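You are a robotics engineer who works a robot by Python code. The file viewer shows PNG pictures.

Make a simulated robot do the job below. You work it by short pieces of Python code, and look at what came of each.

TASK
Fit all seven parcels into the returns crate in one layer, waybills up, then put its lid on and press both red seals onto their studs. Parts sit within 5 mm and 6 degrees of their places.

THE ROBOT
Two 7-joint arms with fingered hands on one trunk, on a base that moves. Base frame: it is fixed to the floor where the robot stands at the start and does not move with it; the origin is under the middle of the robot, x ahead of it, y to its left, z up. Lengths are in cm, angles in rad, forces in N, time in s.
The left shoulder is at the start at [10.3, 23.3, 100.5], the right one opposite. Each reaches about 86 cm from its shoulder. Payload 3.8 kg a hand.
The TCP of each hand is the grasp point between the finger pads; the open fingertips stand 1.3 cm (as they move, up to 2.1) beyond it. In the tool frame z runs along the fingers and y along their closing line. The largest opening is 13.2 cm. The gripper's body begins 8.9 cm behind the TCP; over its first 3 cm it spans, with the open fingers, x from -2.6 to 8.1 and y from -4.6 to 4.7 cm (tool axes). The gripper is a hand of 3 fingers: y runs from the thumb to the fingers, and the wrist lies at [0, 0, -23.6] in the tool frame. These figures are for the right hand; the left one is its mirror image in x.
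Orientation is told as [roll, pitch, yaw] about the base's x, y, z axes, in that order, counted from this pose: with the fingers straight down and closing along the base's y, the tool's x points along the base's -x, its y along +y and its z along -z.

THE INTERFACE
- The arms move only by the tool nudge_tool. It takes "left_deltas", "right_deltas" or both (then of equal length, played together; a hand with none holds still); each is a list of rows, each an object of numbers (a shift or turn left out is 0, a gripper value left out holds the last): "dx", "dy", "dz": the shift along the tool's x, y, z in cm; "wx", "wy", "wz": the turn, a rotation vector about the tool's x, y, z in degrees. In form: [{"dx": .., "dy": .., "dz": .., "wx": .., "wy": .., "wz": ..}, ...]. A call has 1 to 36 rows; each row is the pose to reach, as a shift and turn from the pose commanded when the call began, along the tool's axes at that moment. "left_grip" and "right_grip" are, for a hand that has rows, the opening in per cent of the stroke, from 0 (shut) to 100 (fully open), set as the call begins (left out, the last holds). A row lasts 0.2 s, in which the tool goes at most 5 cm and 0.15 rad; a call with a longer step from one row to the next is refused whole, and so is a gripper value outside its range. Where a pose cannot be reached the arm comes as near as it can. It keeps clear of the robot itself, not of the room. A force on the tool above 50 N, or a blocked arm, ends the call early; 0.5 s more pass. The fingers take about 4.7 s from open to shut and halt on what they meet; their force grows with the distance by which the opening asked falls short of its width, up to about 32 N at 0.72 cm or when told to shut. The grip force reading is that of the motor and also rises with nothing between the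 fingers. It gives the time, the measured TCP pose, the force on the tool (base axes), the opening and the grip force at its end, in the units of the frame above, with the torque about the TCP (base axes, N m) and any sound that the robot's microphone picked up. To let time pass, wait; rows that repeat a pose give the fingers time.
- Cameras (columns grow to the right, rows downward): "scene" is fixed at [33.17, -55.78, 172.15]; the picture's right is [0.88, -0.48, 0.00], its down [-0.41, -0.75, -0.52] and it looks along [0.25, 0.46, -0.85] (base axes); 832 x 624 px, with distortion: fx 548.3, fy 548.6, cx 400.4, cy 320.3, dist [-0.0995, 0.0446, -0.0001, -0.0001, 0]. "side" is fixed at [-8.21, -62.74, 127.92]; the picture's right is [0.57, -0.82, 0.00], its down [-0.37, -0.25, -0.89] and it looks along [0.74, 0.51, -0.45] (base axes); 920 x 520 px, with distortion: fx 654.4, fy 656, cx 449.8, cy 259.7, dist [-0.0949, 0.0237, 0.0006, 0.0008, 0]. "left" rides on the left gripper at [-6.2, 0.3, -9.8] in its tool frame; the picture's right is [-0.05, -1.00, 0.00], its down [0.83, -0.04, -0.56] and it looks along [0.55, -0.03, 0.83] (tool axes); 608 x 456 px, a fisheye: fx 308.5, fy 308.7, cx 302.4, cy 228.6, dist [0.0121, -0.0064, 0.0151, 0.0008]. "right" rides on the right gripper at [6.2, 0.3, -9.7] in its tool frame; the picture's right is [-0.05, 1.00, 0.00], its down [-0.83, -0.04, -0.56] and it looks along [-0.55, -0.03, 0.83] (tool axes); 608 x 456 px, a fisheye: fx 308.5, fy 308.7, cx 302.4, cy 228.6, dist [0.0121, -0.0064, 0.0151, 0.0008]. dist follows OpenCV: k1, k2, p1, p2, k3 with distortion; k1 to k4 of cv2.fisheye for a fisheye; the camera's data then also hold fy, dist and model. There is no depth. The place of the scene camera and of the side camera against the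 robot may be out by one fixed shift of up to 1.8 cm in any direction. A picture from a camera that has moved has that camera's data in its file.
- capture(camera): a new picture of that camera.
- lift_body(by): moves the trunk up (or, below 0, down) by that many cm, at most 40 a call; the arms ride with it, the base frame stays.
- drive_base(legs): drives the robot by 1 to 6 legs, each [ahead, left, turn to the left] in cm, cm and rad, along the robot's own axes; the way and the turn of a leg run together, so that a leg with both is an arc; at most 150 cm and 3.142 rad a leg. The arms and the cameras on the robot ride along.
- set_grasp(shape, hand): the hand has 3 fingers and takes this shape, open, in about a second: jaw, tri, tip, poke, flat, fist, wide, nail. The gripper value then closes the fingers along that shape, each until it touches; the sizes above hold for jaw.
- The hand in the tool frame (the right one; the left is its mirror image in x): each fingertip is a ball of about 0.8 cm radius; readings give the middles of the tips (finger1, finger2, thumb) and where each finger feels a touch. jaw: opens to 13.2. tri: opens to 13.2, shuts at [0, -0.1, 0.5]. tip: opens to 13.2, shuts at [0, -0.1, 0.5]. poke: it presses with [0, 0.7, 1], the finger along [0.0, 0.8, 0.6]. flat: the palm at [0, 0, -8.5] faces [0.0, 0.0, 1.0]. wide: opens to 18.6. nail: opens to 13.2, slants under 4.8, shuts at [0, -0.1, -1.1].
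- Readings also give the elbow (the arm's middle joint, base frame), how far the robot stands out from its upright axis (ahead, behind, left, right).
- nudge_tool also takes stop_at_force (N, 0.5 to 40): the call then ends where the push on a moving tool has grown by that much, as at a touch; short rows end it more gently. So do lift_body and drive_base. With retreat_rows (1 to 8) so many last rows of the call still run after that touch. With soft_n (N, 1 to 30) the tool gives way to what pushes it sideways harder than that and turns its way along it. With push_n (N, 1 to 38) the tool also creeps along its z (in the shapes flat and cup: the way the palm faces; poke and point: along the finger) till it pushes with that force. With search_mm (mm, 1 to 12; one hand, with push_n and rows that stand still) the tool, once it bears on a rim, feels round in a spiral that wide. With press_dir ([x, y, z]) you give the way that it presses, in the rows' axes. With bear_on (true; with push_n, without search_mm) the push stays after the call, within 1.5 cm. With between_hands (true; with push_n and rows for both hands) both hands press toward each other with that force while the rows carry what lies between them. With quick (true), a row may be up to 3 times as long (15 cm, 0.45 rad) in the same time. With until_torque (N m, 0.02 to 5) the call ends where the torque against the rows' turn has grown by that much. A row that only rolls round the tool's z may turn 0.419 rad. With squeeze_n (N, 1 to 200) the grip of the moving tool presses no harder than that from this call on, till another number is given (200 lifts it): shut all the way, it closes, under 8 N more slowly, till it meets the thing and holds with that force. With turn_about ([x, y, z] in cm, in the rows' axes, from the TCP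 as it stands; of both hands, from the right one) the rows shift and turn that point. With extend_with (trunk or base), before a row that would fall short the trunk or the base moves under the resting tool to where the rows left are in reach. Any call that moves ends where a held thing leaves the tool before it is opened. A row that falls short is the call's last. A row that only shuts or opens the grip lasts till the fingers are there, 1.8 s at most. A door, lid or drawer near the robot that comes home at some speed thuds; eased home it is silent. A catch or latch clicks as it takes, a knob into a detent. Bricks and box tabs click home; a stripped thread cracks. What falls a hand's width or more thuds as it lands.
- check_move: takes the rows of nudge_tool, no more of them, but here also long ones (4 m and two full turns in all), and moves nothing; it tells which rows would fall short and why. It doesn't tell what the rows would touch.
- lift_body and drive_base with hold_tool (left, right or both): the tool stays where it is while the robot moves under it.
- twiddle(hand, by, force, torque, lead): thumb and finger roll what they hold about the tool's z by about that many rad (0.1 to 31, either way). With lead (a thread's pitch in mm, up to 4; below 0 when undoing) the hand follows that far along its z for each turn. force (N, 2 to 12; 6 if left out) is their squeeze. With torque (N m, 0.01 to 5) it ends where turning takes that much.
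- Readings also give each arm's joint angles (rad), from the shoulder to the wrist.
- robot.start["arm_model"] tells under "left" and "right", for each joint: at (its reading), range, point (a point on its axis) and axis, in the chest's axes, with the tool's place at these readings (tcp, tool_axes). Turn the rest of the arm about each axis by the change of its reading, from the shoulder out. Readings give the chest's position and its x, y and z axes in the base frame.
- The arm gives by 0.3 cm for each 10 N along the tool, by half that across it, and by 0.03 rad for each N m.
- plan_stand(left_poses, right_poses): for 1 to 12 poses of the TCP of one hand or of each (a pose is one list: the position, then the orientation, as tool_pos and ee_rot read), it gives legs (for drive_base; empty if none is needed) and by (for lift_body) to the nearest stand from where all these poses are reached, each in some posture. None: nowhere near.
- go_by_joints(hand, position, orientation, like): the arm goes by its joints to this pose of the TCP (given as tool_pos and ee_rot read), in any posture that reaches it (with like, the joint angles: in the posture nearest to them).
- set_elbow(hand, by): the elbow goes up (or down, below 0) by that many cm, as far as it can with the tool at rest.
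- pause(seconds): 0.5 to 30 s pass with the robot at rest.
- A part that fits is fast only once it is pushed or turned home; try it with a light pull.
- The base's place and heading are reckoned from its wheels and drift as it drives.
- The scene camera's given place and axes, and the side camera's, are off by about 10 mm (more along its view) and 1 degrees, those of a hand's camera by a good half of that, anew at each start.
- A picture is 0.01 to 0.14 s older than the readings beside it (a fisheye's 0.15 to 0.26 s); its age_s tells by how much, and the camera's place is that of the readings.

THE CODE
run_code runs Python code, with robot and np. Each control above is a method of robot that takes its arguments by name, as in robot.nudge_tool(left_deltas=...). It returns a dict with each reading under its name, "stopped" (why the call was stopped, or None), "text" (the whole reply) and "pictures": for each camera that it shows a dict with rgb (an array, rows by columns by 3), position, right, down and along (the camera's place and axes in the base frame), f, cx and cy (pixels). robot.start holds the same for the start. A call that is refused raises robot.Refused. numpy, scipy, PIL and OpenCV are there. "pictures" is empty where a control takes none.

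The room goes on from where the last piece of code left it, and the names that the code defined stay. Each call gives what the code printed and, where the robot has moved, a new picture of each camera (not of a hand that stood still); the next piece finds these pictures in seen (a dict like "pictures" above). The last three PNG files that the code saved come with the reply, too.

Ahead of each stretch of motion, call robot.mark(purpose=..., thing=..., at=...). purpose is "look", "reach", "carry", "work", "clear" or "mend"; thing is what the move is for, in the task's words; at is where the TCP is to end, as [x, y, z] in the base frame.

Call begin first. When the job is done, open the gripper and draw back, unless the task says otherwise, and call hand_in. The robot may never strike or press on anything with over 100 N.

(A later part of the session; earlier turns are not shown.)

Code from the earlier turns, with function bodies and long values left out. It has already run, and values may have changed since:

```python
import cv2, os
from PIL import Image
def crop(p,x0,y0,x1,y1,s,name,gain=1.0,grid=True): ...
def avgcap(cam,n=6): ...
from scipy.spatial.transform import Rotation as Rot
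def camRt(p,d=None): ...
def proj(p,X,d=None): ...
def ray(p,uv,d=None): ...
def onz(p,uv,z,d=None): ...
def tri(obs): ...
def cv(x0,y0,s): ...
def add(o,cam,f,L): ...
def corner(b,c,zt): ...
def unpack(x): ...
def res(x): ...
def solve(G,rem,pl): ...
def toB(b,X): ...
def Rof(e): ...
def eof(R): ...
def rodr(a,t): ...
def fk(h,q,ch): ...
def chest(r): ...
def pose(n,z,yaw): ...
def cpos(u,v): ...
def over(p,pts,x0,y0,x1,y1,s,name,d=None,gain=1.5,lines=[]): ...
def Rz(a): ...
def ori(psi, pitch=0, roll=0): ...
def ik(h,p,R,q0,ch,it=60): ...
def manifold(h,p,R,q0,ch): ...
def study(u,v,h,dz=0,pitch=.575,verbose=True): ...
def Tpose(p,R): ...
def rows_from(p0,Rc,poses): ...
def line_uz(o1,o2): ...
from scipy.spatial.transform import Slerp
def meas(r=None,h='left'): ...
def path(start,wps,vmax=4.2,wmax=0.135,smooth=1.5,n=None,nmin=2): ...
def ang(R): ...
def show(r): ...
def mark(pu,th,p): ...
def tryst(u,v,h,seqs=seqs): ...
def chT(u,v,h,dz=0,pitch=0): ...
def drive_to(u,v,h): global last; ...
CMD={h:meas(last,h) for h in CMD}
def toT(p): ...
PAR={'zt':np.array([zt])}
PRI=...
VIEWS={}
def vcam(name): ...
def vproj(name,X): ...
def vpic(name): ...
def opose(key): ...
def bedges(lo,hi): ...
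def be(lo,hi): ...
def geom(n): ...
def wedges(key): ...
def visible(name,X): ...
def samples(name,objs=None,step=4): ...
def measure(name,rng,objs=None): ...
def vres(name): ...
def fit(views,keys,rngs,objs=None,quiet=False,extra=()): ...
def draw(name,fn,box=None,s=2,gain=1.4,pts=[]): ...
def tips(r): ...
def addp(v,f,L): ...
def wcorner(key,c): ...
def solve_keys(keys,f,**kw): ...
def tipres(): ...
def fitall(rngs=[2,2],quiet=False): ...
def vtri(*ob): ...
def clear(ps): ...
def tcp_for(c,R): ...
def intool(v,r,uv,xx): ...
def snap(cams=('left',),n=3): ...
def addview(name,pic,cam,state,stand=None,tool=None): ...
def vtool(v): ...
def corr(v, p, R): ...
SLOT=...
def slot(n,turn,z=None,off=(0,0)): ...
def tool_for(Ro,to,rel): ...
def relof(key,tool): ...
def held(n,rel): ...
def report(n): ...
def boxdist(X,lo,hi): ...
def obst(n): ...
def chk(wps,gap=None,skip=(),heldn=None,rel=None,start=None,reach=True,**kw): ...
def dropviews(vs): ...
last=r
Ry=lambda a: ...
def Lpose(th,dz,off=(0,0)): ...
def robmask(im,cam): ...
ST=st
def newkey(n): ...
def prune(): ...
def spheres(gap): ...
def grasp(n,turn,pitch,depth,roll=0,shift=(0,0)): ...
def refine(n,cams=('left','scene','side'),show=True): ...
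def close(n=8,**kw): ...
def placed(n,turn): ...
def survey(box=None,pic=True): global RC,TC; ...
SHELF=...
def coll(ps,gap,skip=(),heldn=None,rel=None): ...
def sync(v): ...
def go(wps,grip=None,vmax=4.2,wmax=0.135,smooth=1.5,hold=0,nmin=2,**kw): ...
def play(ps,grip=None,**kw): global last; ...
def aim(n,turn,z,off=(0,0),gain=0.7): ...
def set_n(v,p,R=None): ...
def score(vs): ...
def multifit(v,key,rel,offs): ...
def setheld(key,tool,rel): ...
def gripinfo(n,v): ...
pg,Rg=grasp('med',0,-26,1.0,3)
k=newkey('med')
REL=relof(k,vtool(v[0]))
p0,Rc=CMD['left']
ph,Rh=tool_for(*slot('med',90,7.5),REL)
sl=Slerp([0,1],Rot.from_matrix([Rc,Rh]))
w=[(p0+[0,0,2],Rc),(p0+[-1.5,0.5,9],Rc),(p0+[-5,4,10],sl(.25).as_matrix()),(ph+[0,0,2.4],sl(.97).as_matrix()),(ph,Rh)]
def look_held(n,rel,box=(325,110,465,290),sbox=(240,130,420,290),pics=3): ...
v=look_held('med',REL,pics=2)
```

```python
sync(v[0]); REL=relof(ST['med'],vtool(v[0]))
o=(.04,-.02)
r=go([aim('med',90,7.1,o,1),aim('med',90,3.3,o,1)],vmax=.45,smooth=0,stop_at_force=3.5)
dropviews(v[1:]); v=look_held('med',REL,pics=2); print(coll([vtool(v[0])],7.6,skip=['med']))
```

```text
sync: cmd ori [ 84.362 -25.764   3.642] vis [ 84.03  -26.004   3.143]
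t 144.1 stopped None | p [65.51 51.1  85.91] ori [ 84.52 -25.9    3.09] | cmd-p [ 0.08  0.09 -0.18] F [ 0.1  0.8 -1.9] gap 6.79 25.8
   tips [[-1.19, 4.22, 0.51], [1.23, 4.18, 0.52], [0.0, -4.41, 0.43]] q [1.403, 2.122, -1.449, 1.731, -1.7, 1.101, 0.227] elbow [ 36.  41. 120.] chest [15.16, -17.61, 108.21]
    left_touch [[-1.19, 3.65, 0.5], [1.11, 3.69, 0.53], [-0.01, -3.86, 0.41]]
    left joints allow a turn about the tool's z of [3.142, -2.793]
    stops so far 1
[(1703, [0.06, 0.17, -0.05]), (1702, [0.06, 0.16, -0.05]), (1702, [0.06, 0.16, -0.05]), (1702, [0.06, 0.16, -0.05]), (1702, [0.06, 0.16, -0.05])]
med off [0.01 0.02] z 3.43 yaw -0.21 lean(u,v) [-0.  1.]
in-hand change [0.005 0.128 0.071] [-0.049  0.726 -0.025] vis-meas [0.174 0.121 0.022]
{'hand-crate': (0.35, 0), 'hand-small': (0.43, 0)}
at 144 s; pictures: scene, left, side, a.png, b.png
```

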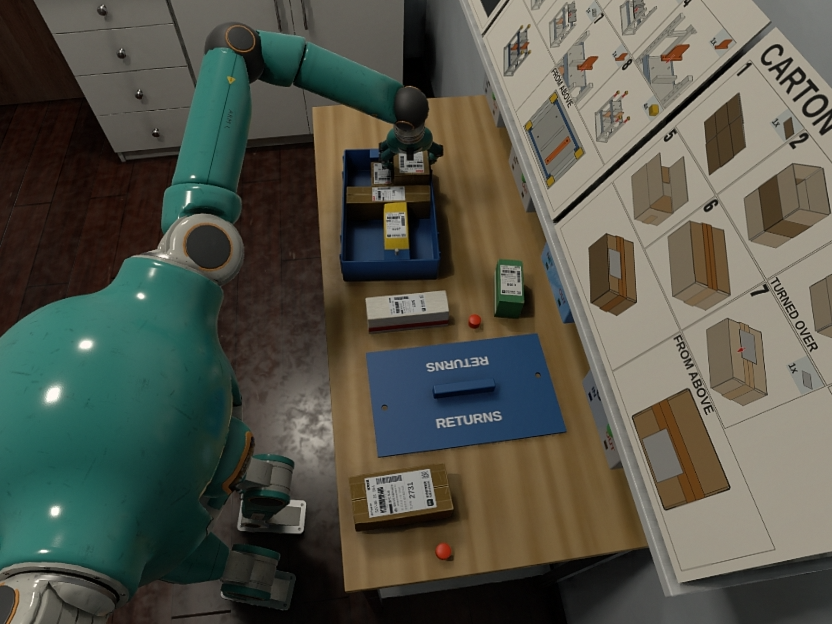

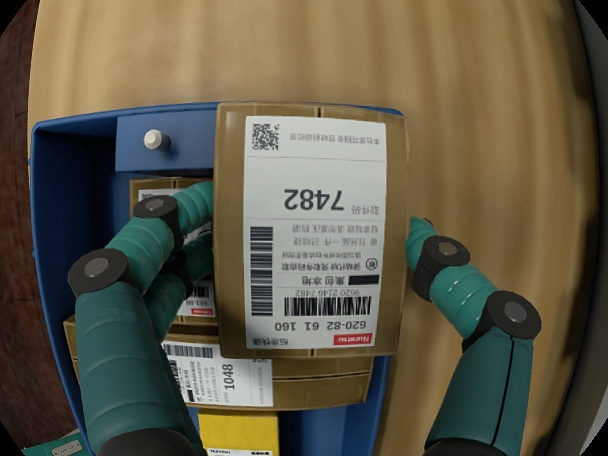

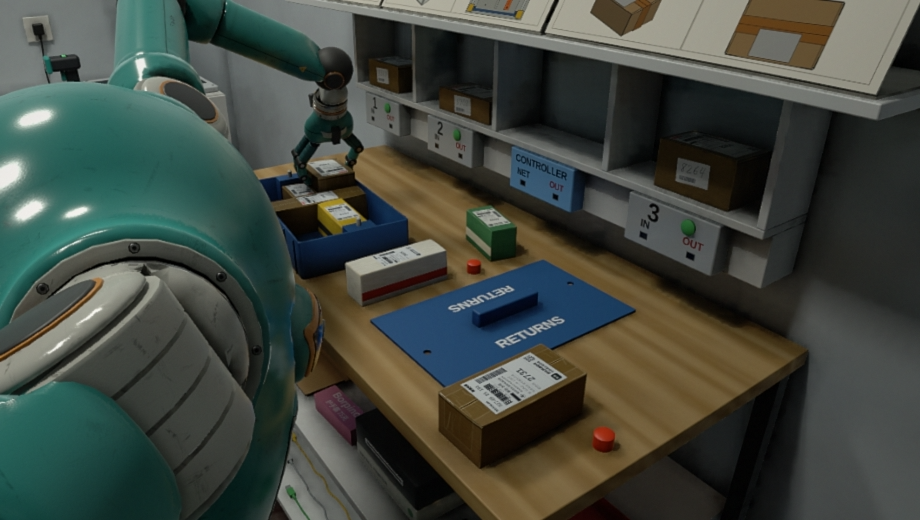

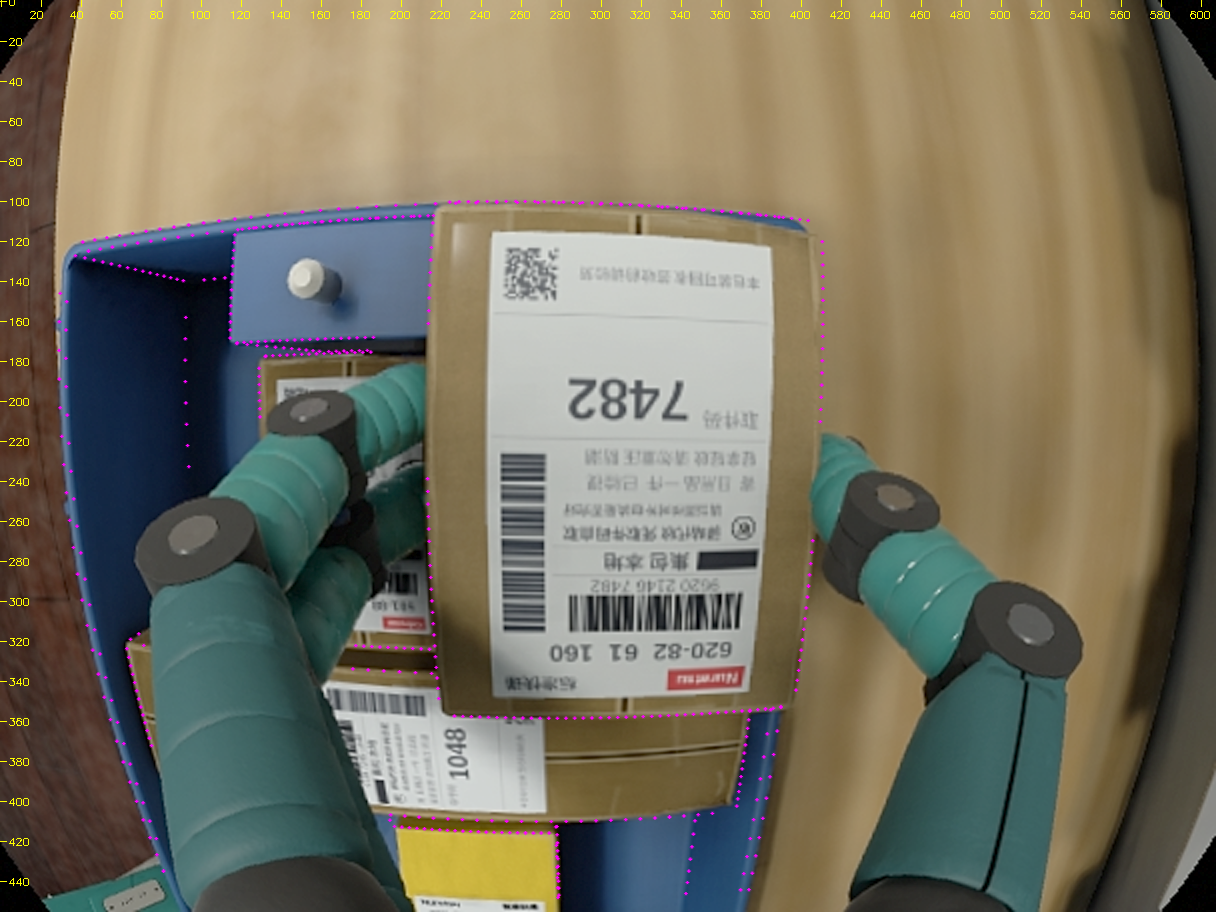

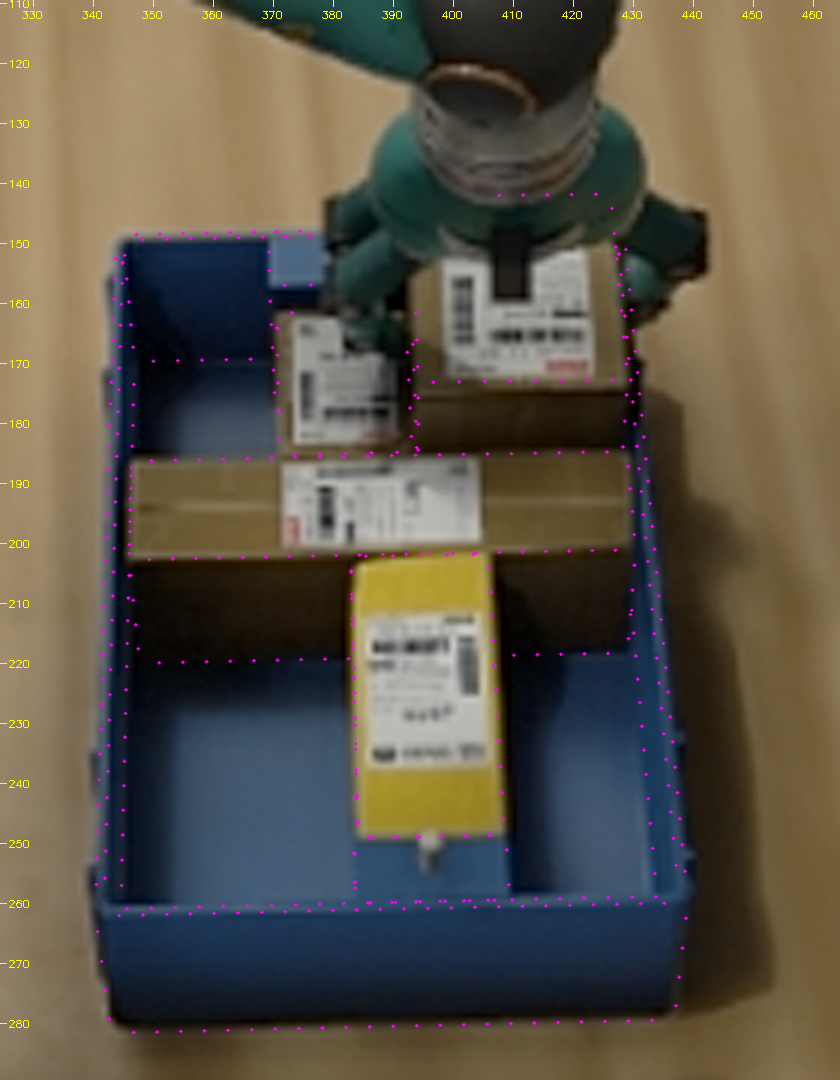

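```python
print(meas())
print(CMD['left'])
print(last['text'])
```

```text
(array([65.514, 51.096, 85.91 ]), array([[-0.086, -0.992,  0.095],
       [-0.895,  0.119,  0.429],
       [-0.437, -0.049, -0.898]]))
(array([65.593, 51.191, 85.727]), array([[-0.076, -0.992,  0.099],
       [-0.896,  0.112,  0.43 ],
       [-0.438, -0.056, -0.897]]))
time_s: 144.1
left_tool_pos: [79.56, 23.94, 85.91]
left_ee_rot: [-0.054, -0.452, 1.105]
left_ft_force: [0.4, 0.7, -1.9]
left_wrist_torque: [-0.02, 0.02, -0.03]
left_finger_gap: 6.79
left_finger_force: 25.8
left_shape: jaw
left_fingertips: [[-1.19, 4.22, 0.51], [1.23, 4.18, 0.52], [0.0, -4.41, 0.43]]
left_touch: [[-1.19, 3.65, 0.5], [1.11, 3.69, 0.53], [-0.01, -3.86, 0.41]]
left_joint angles: [1.403, 2.122, -1.449, 1.731, -1.7, 1.101, 0.227]
left_elbow: [48.55, 24.9, 119.91]
right_tool_pos: [-0.04, -69.81, 84.87]
right_ee_rot: [-0.001, -0.002, -1.63]
right_ft_force: [-0.3, 0.0, 0.0]
right_wrist_torque: [0.0, 0.04, 0.02]
right_finger_gap: 13.2
right_finger_force: 0.0
right_shape: jaw
right_fingertips: [[1.24, 7.46, 0.51], [-1.24, 7.38, 0.51], [0.02, -7.51, 0.38]]
right_joint angles: [-0.735, 1.115, 1.15, 2.267, -1.587, 1.621, 2.752]
right_elbow: [-25.41, -54.31, 107.0]
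left joints allow a turn about the tool's z of: [3.142, -2.793]
trunk travel left (down, up): [-38.2, 10.0]
robot x, y, heading: [11.81, -15.29, -0.581]
stands out: [42.5, 28.0, 72.5, 59.2]
chest position: [15.16, -17.61, 108.21]
chest axes: [[0.7514, -0.4938, -0.4377], [0.5492, 0.8357, -0.0001], [0.3659, -0.2403, 0.8991]]
stops so far: 1
at 144 s; pictures: none, as the robot has not moved
```

```python
print(SLOT); print(ST)
p=robot.capture(camera='left')['pictures']['left']; Image.fromarray(p['rgb']).resize((1216,912),Image.BICUBIC).save('a.png')
p=robot.capture(camera='scene')['pictures']['scene']; Image.fromarray(p['rgb']).save('b.png')
p=robot.capture(camera='side')['pictures']['side']; Image.fromarray(p['rgb']).save('c.png')
```

```text
{'long': (0, 2.6), 'yellow': (1.3, -6.5), 'small': (-1.3, 9.1), 'big': (-5.2, -7.8), 'white': (6.5, -7.8), 'green': (-6.5, 10.4), 'med': (5.2, 10.4), 'lid': (0, 0)}
{'crate': 'crate.k23', 'lid': 'lid.0', 'white': 'white.0', 'green': 'green.0', 'med': 'med.h26', 'big': 'big.0', 'yellow': 'yellow.c20', 'small': 'small.c21', 'long': 'long.c22'}
at 144 s; pictures: a.png, b.png, c.png
```

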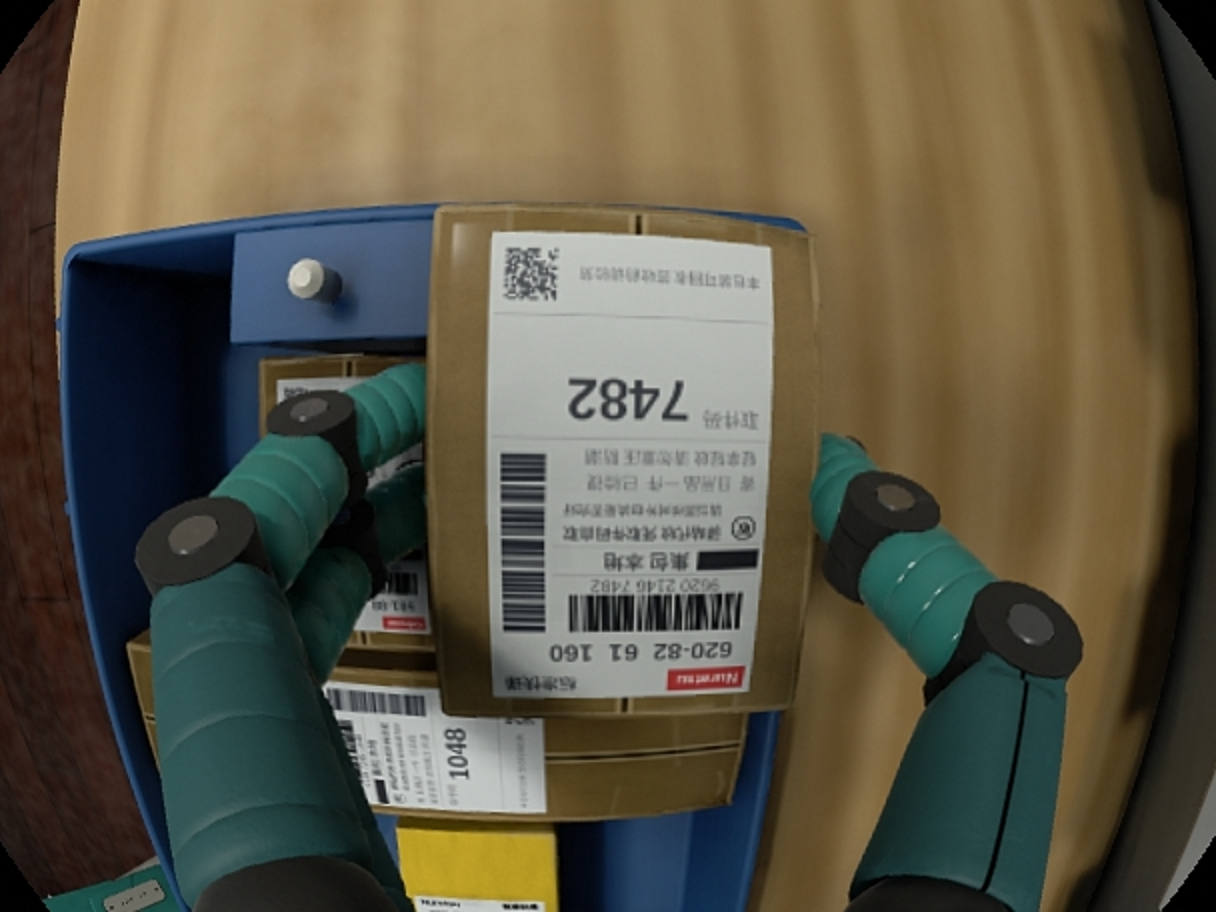

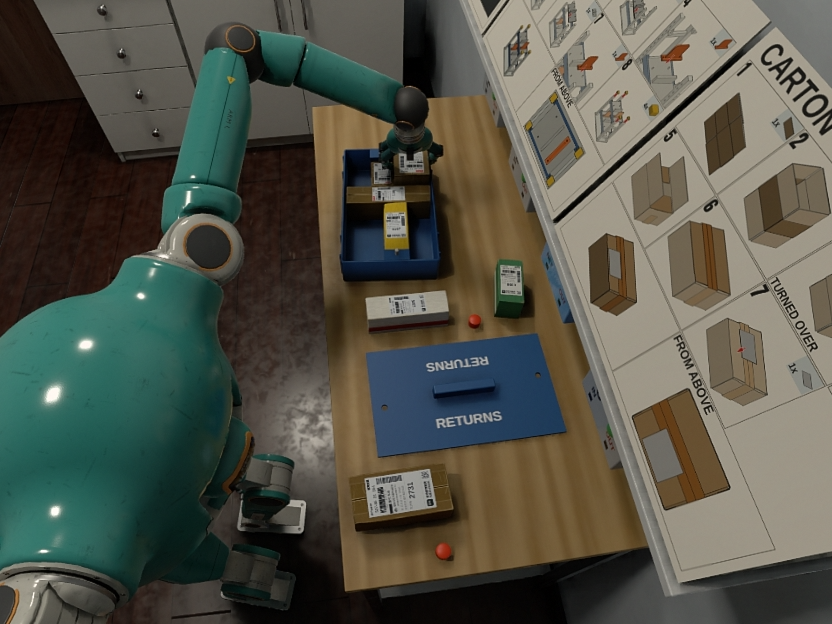

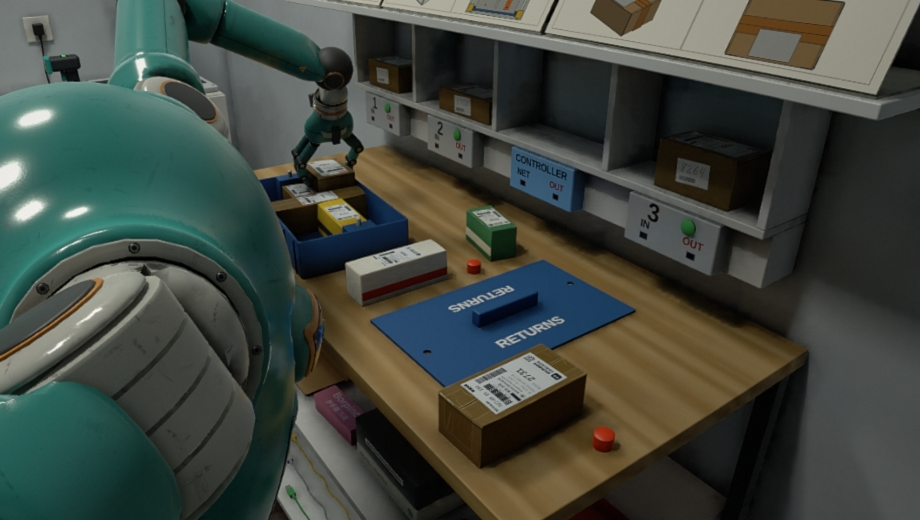

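```python
p,R=CMD['left']
mark('carry','medium parcel',p-[0,0,.2])
r=go([(p-[0,0,.2],R)],vmax=.3,smooth=0,stop_at_force=3.5)
p,R=CMD['left']
mark('clear','medium parcel',p+[0,0,7])
ps=[CMD['left']]*3+path(CMD['left'],[(p+[0,-1.0,7],R)],2.0,0.135,0)
r=play(ps,grip=66)
dropviews(v); placed('med',90); v=survey()
```

```text
t 144.8 stopped None | p [65.71 51.11 85.88] ori [ 84.52 -25.78   3.09] | cmd-p [-0.12  0.08 -0.35] F [ 0.4 -0.  -1.6] gap 6.79 26.4
   tips [[-1.19, 4.22, 0.51], [1.23, 4.18, 0.52], [0.0, -4.41, 0.43]] q [1.403, 2.119, -1.449, 1.726, -1.698, 1.101, 0.225] elbow [ 36.  41. 120.] chest [15.16, -17.61, 108.21]
    left_touch [[-1.23, 3.68, 0.46], [1.12, 3.7, 0.53], [0.01, -3.86, 0.49]]
    left joints allow a turn about the tool's z of [3.142, -2.793]
    stops so far 1
t 147.8 stopped None | p [65.67 49.92 92.83] ori [ 84.52 -25.9    3.09] | cmd-p [-0.08  0.27 -0.3 ] F [-0.5 -0.3 -0.3] gap 8.8 0.0
   tips [[-1.23, 5.24, 0.63], [1.19, 5.03, 0.45], [-0.05, -5.3, 0.37]] q [1.518, 2.182, -1.349, 1.738, -1.656, 1.306, 0.143] elbow [ 34.  41. 120.] chest [15.15, -17.62, 108.19]
    left joints allow a turn about the tool's z of [3.142, -2.793]
    stops so far 1
crate [59.657 41.194 -0.09 ]
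med off [0.18 0.06] z 0.36 yaw 0.58 lean(u,v) [0. 0.]
yellow off [0.08 0.03] z 0.36 yaw -0.1 lean(u,v) [0. 0.]
small off [ 0.16 -0.02] z 0.36 yaw 1.0 lean(u,v) [0. 0.]
long off [ 0.11 -0.05] z 0.36 yaw 0.32 lean(u,v) [0. 0.]
at 148 s; pictures: scene, left, side, a.png
```

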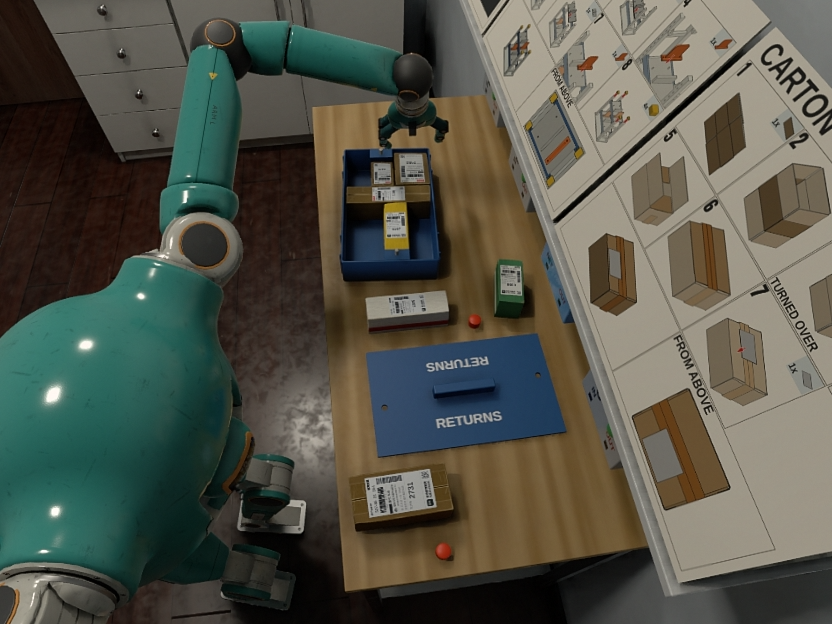

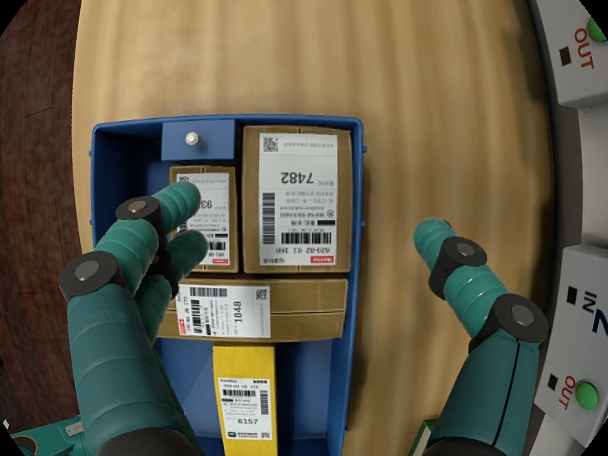

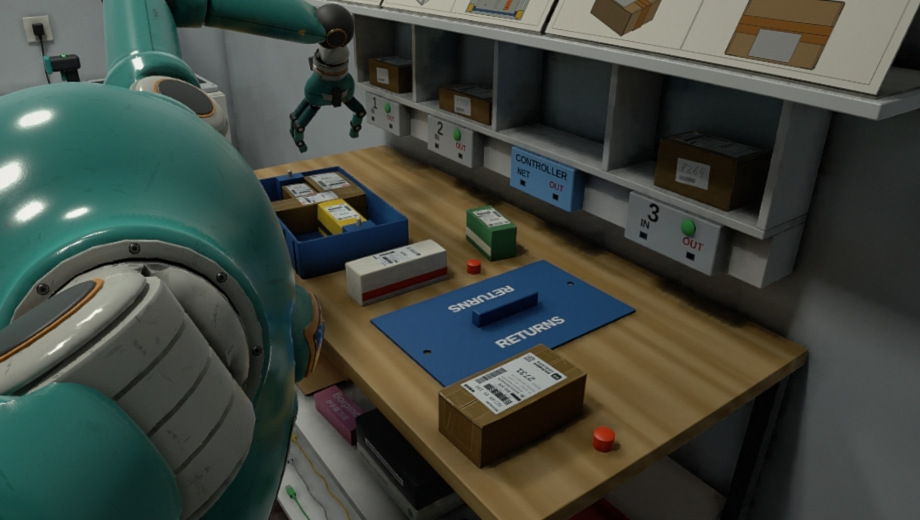

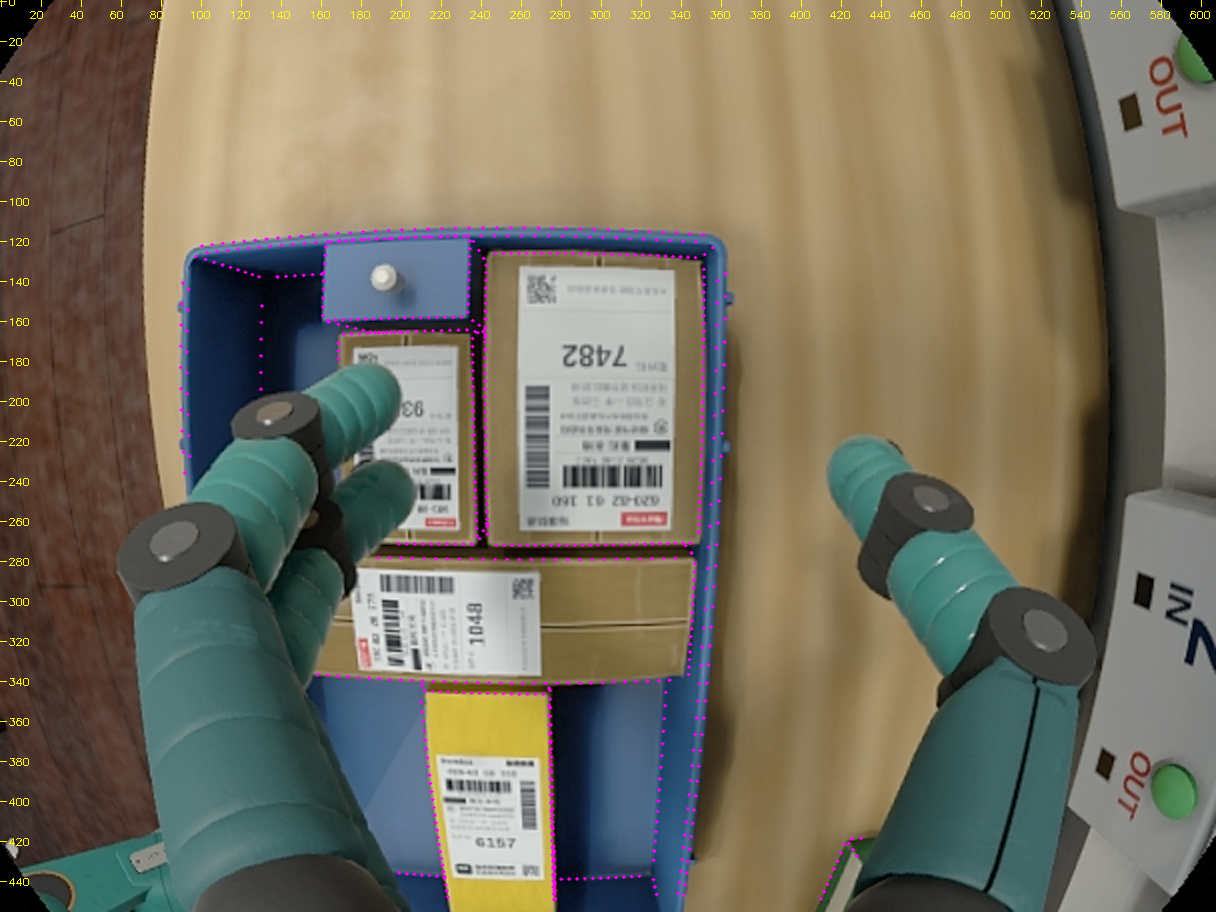

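```python
sync(v[0])
for pitch in (-15,-20,-25):
    G=grasp('green',0,pitch,1.0,2.5)
    rel=relof(ST['green'],G)
    pre=(G[0]+[-1.0,0,3.5],G[1])
    print('pitch',pitch,G[0],ang(G[1]))
    chk([(np.array([72,32,93.]),ori(35,-25,2)),pre,G],gap=11.8,skip=('green',))
    H=tool_for(*slot('green',180,7.5),rel); L=tool_for(*slot('green',180,3.0),rel)
    print(H[0],ang(H[1]))
    chk([(G[0]+[-3,0,6],G[1]),(np.array([68,33,93.]),ori(80,pitch,2)),(H[0]+[0,0,2],H[1]),H,L],gap=9.5,heldn='green',rel=rel,start=G,vmax=3)
```

```text
sync: cmd ori [ 85.031 -26.005   3.461] vis [ 84.539 -25.938   3.144]
pitch -15 [80.668 18.708 83.024] [-12.06 -15.     2.5 ]
16 {'hand-board': (1.25, 53), 'hand-shelf': (-1.65, 59)} every row is in reach
[54.237 52.055 90.524] [174.832 -15.      2.5  ]
31 {'hand-shelf': (-1.22, 0), 'held-table': (0.44, 0), 'hand-board': (0.98, 4), 'held-crate': (0.31, 56), 'held-long': (0.46, 57), 'held-small': (0.51, 57), 'hand-crate': (0.39, 59), 'hand-small': (1.69, 59), 'hand-long': (0.35, 59)} every row is in reach
pitch -20 [80.629 18.716 83.012] [-12.06 -20.     2.5 ]
16 {'hand-board': (2.97, 53), 'hand-shelf': (-0.41, 59), 'hand-table': (2.96, 59)} every row is in reach
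[54.276 52.052 90.512] [174.832 -20.      2.5  ]
31 {'hand-shelf': (-0.03, 0), 'held-table': (0.44, 0), 'hand-board': (2.99, 4), 'held-crate': (0.31, 56), 'held-long': (0.46, 57), 'held-small': (0.51, 57), 'hand-crate': (0.39, 59), 'hand-small': (1.68, 59), 'hand-long': (0.26, 59)} every row is in reach
pitch -25 [80.591 18.724 82.996] [-12.06 -25.     2.5 ]
16 {'hand-shelf': (0.81, 59), 'hand-table': (2.87, 59)} every row is in reach
[54.315 52.048 90.496] [174.832 -25.      2.5  ]
31 {'hand-shelf': (1.17, 0), 'held-table': (0.44, 0), 'held-crate': (0.31, 56), 'held-long': (0.46, 57), 'held-small': (0.51, 57), 'hand-crate': (0.38, 59), 'hand-small': (1.68, 59), 'hand-long': (0.17, 59)} every row is in reach
at 148 s; pictures: scene, side
```

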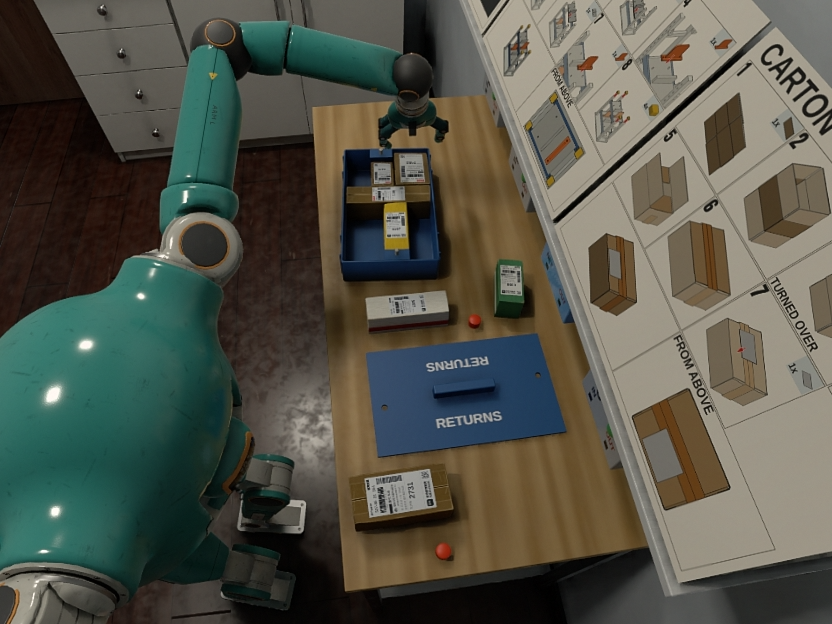

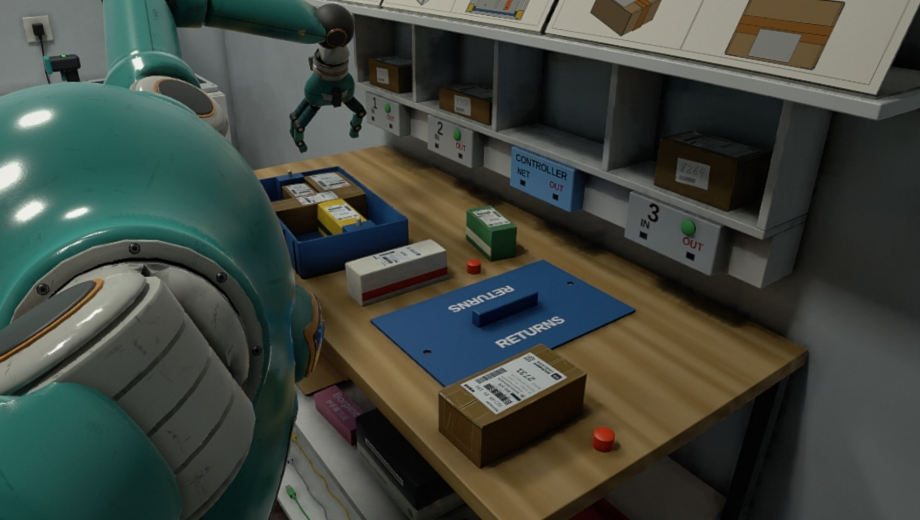

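```python
print(SHELF)
for pitch in (-25,-28,-31):
    G=grasp('green',0,pitch,1.0,2.5); S=spheres(11.8); X=S[:,:3]@G[1].T+G[0]
    for lo,hi in SHELF[1:]:
        d=boxdist(X,lo,hi)-S[:,3]; i=d.argmin(); print(pitch,round(d[i],2),S[i],X[i])
crop(seen['side'],420,100,660,300,5,'a.png',1.5)
crop(seen['side'],270,20,400,170,7,'b.png',1.6)
```

```text
[([76.4, -39.2, 113.5], [100, 95, 200]), ([89.4, -26, 87.6], [100, 85, 115]), ([86.5, -20.6, 87.7], [90, -5.3, 95.9]), ([86.5, 5.7, 87.7], [90, 21, 95.9]), ([86.5, 32, 87.7], [90, 47.3, 95.9]), ([86.5, 58, 87.7], [90, 74, 95.9]), ([85.6, -17.6, 92], [87, -15.0, 94.6]), ([85.6, 35.0, 92], [87, 37.599999999999994, 94.6]), ([85.6, 61.300000000000004, 92], [87, 63.9, 94.6])]
-25 3.58 [ -8.3   1.2 -11.4   2.2] [83.617 19.812 96.778]
-25 18.56 [ 0.   -6.75  0.55  0.9 ] [79.283 12.083 82.764]
-25 0.81 [ -8.3   1.2 -11.4   2.2] [83.617 19.812 96.778]
-25 7.41 [-1.2    6.489 -2.     1.1  ] [82.319 25.073 85.057]
-25 32.18 [ 1.2    6.489 -2.     1.1  ] [80.192 25.528 84.043]
-25 28.4 [ 0.   -6.75  0.55  0.9 ] [79.283 12.083 82.764]
-25 10.97 [-1.2  5.8 -5.   1. ] [80.951 24.796 87.801]
-25 35.93 [-1.2    6.489 -2.     1.1  ] [82.319 25.073 85.057]
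-28 4.31 [ -8.3   1.2 -11.4   2.2] [82.886 19.968 96.891]
-28 18.57 [ 0.   -6.75  0.55  0.9 ] [79.273 12.086 82.759]
-28 1.55 [ -8.3   1.2 -11.4   2.2] [82.886 19.968 96.891]
-28 7.45 [-1.2    6.489 -2.     1.1  ] [82.191 25.101 85.062]
-28 32.19 [-1.2    6.489 -2.     1.1  ] [82.191 25.101 85.062]
-28 28.41 [ 0.   -6.75  0.55  0.9 ] [79.273 12.086 82.759]
-28 11.05 [-1.2  5.8 -5.   1. ] [80.685 24.852 87.735]
-28 35.92 [-1.2    6.489 -2.     1.1  ] [82.191 25.101 85.062]
-31 5.05 [ -8.3   1.2 -11.4   2.2] [82.15  20.125 96.964]
-31 18.57 [ 0.   -6.75  0.55  0.9 ] [79.263 12.088 82.754]
-31 2.28 [ -8.3   1.2 -11.4   2.2] [82.15  20.125 96.964]
-31 7.5 [-1.2    6.489 -2.     1.1  ] [82.063 25.128 85.06 ]
-31 32.18 [-1.2    6.489 -2.     1.1  ] [82.063 25.128 85.06 ]
-31 28.42 [ 0.   -6.75  0.55  0.9 ] [79.263 12.088 82.754]
-31 11.15 [-1.2  5.8 -5.   1. ] [80.422 24.909 87.655]
-31 35.9 [-1.2    6.489 -2.     1.1  ] [82.063 25.128 85.06 ]
at 148 s; pictures: a.png, b.png
```

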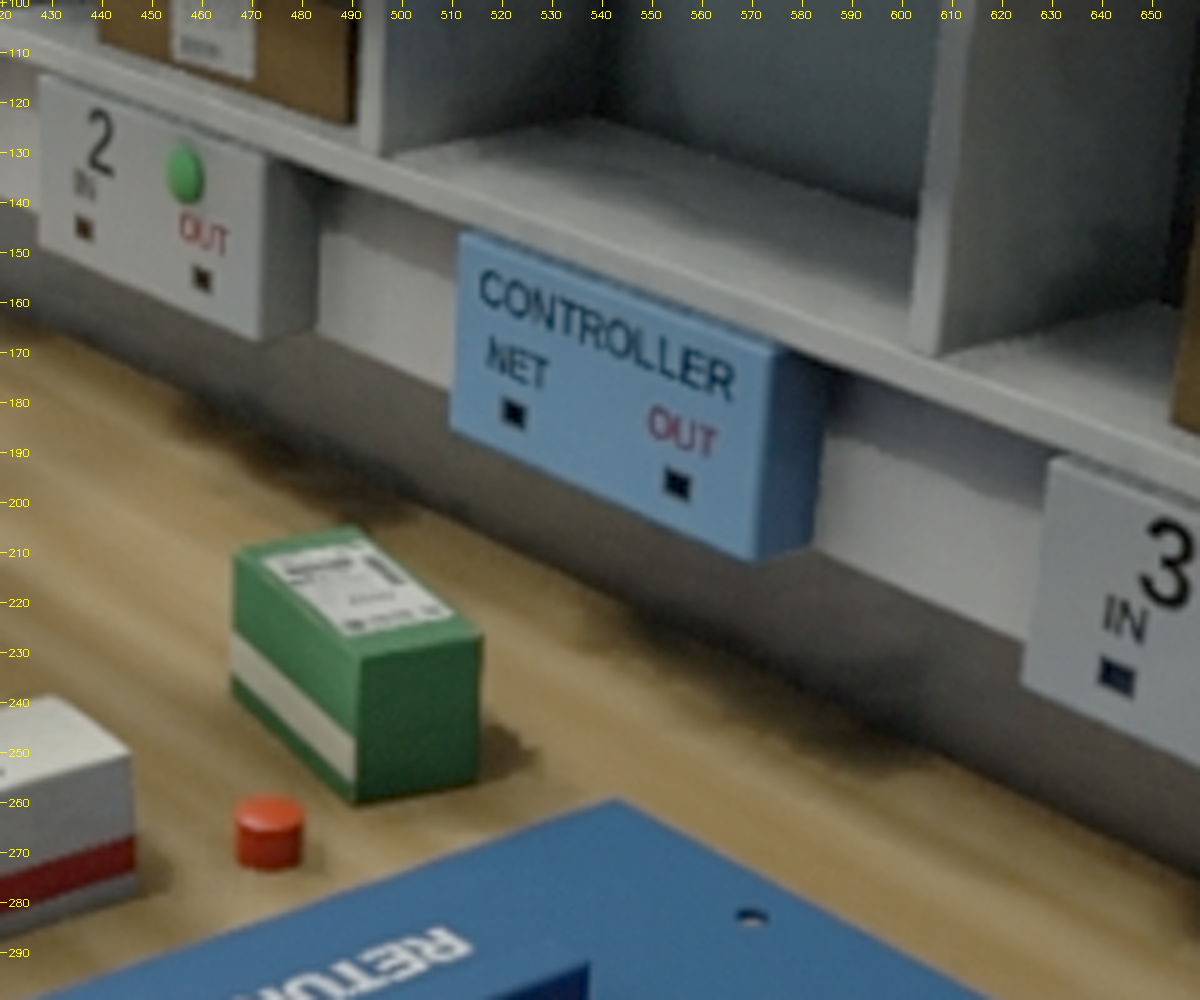

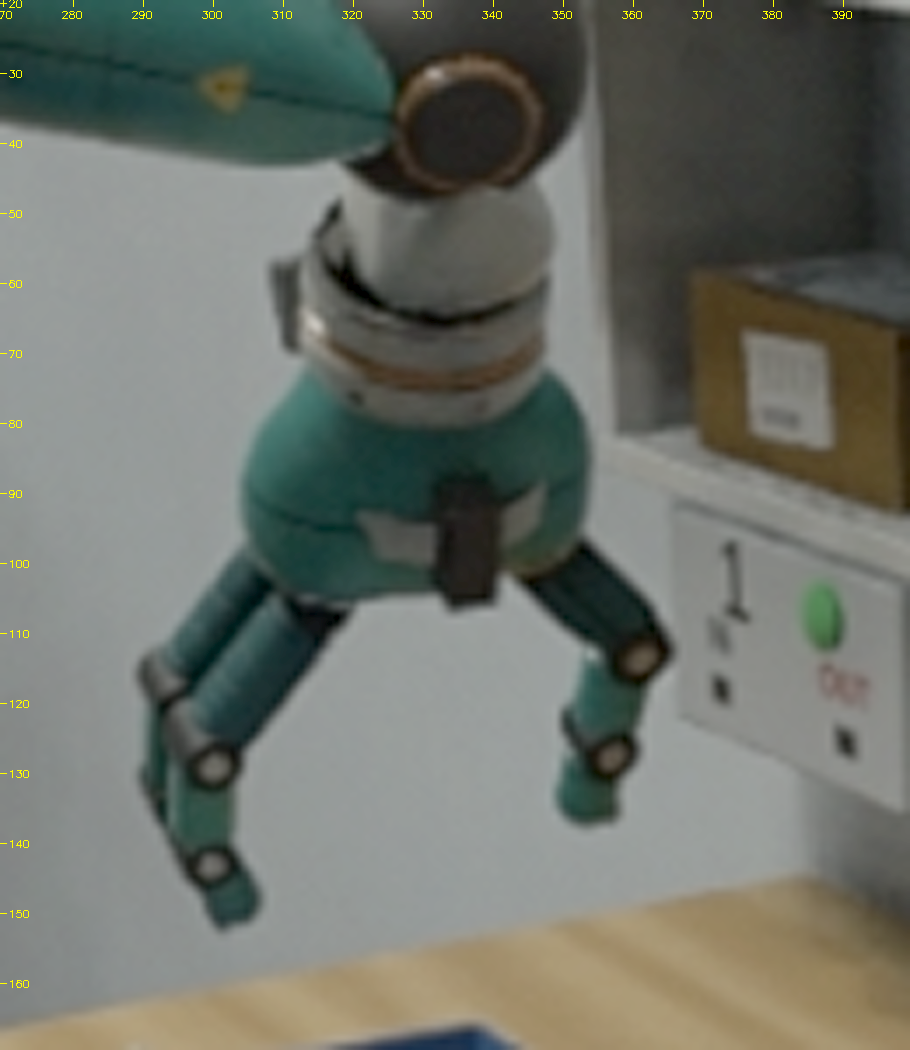

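```python
G=grasp('green',0,-27,1.0,2.0)
pre=(G[0]+[-1.2,0,3.8],G[1])
wps=[(np.array([72.5,30,91.5]),ori(20,-27,2)),pre]
chk(wps,gap=11.8)
mark('reach','green parcel',G[0])
r=go(wps,grip=89,vmax=3.6,smooth=4)
v=refine('green'); sync(v[0]); print(PAR[ST['green']]); gripinfo('green',v[0])
crop(VIEWS[v[2]]['p'],400,40,620,280,4,'b.png',1.5)
```

```text
15 {'hand-green': (1.61, 59)} every row is in reach
t 151.3 stopped None | p [79.09 18.9  86.95] ori [-11.97 -26.59   1.78] | cmd-p [ 0.29 -0.17 -0.16] F [-0.1 -0.   1.1] gap 11.79 0.0
   tips [[-1.22, 6.6, 0.57], [1.26, 6.68, 0.59], [0.11, -6.79, 0.45]] q [1.552, 1.784, -1.244, 1.916, -1.662, 0.915, -0.948] elbow [ 45.  39. 115.] chest [15.15, -17.62, 108.21]
    left joints allow a turn about the tool's z of [1.92, -3.84]
    stops so far 1
{'l40': (537, 0.24), 'scene40': (830, 0.22), 'side40': (841, 0.2)}
green.0 [80.808 18.617 -0.212] +- [0.02  0.02  0.004]
vis-cmd [-0.183  0.265  0.228] [-11.895 -26.549   1.776]
sync: cmd ori [-12.023 -27.018   2.118] vis [-11.895 -26.549   1.776]
[80.808 18.617 -0.212]
tips in parcel (x,y,depth) [[-0.25, 6.61, 3.31], [-2.46, 6.68, 2.18], [-1.62, -6.78, 3.19]]
at 151 s; pictures: scene, left, side, a.png, b.png
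```

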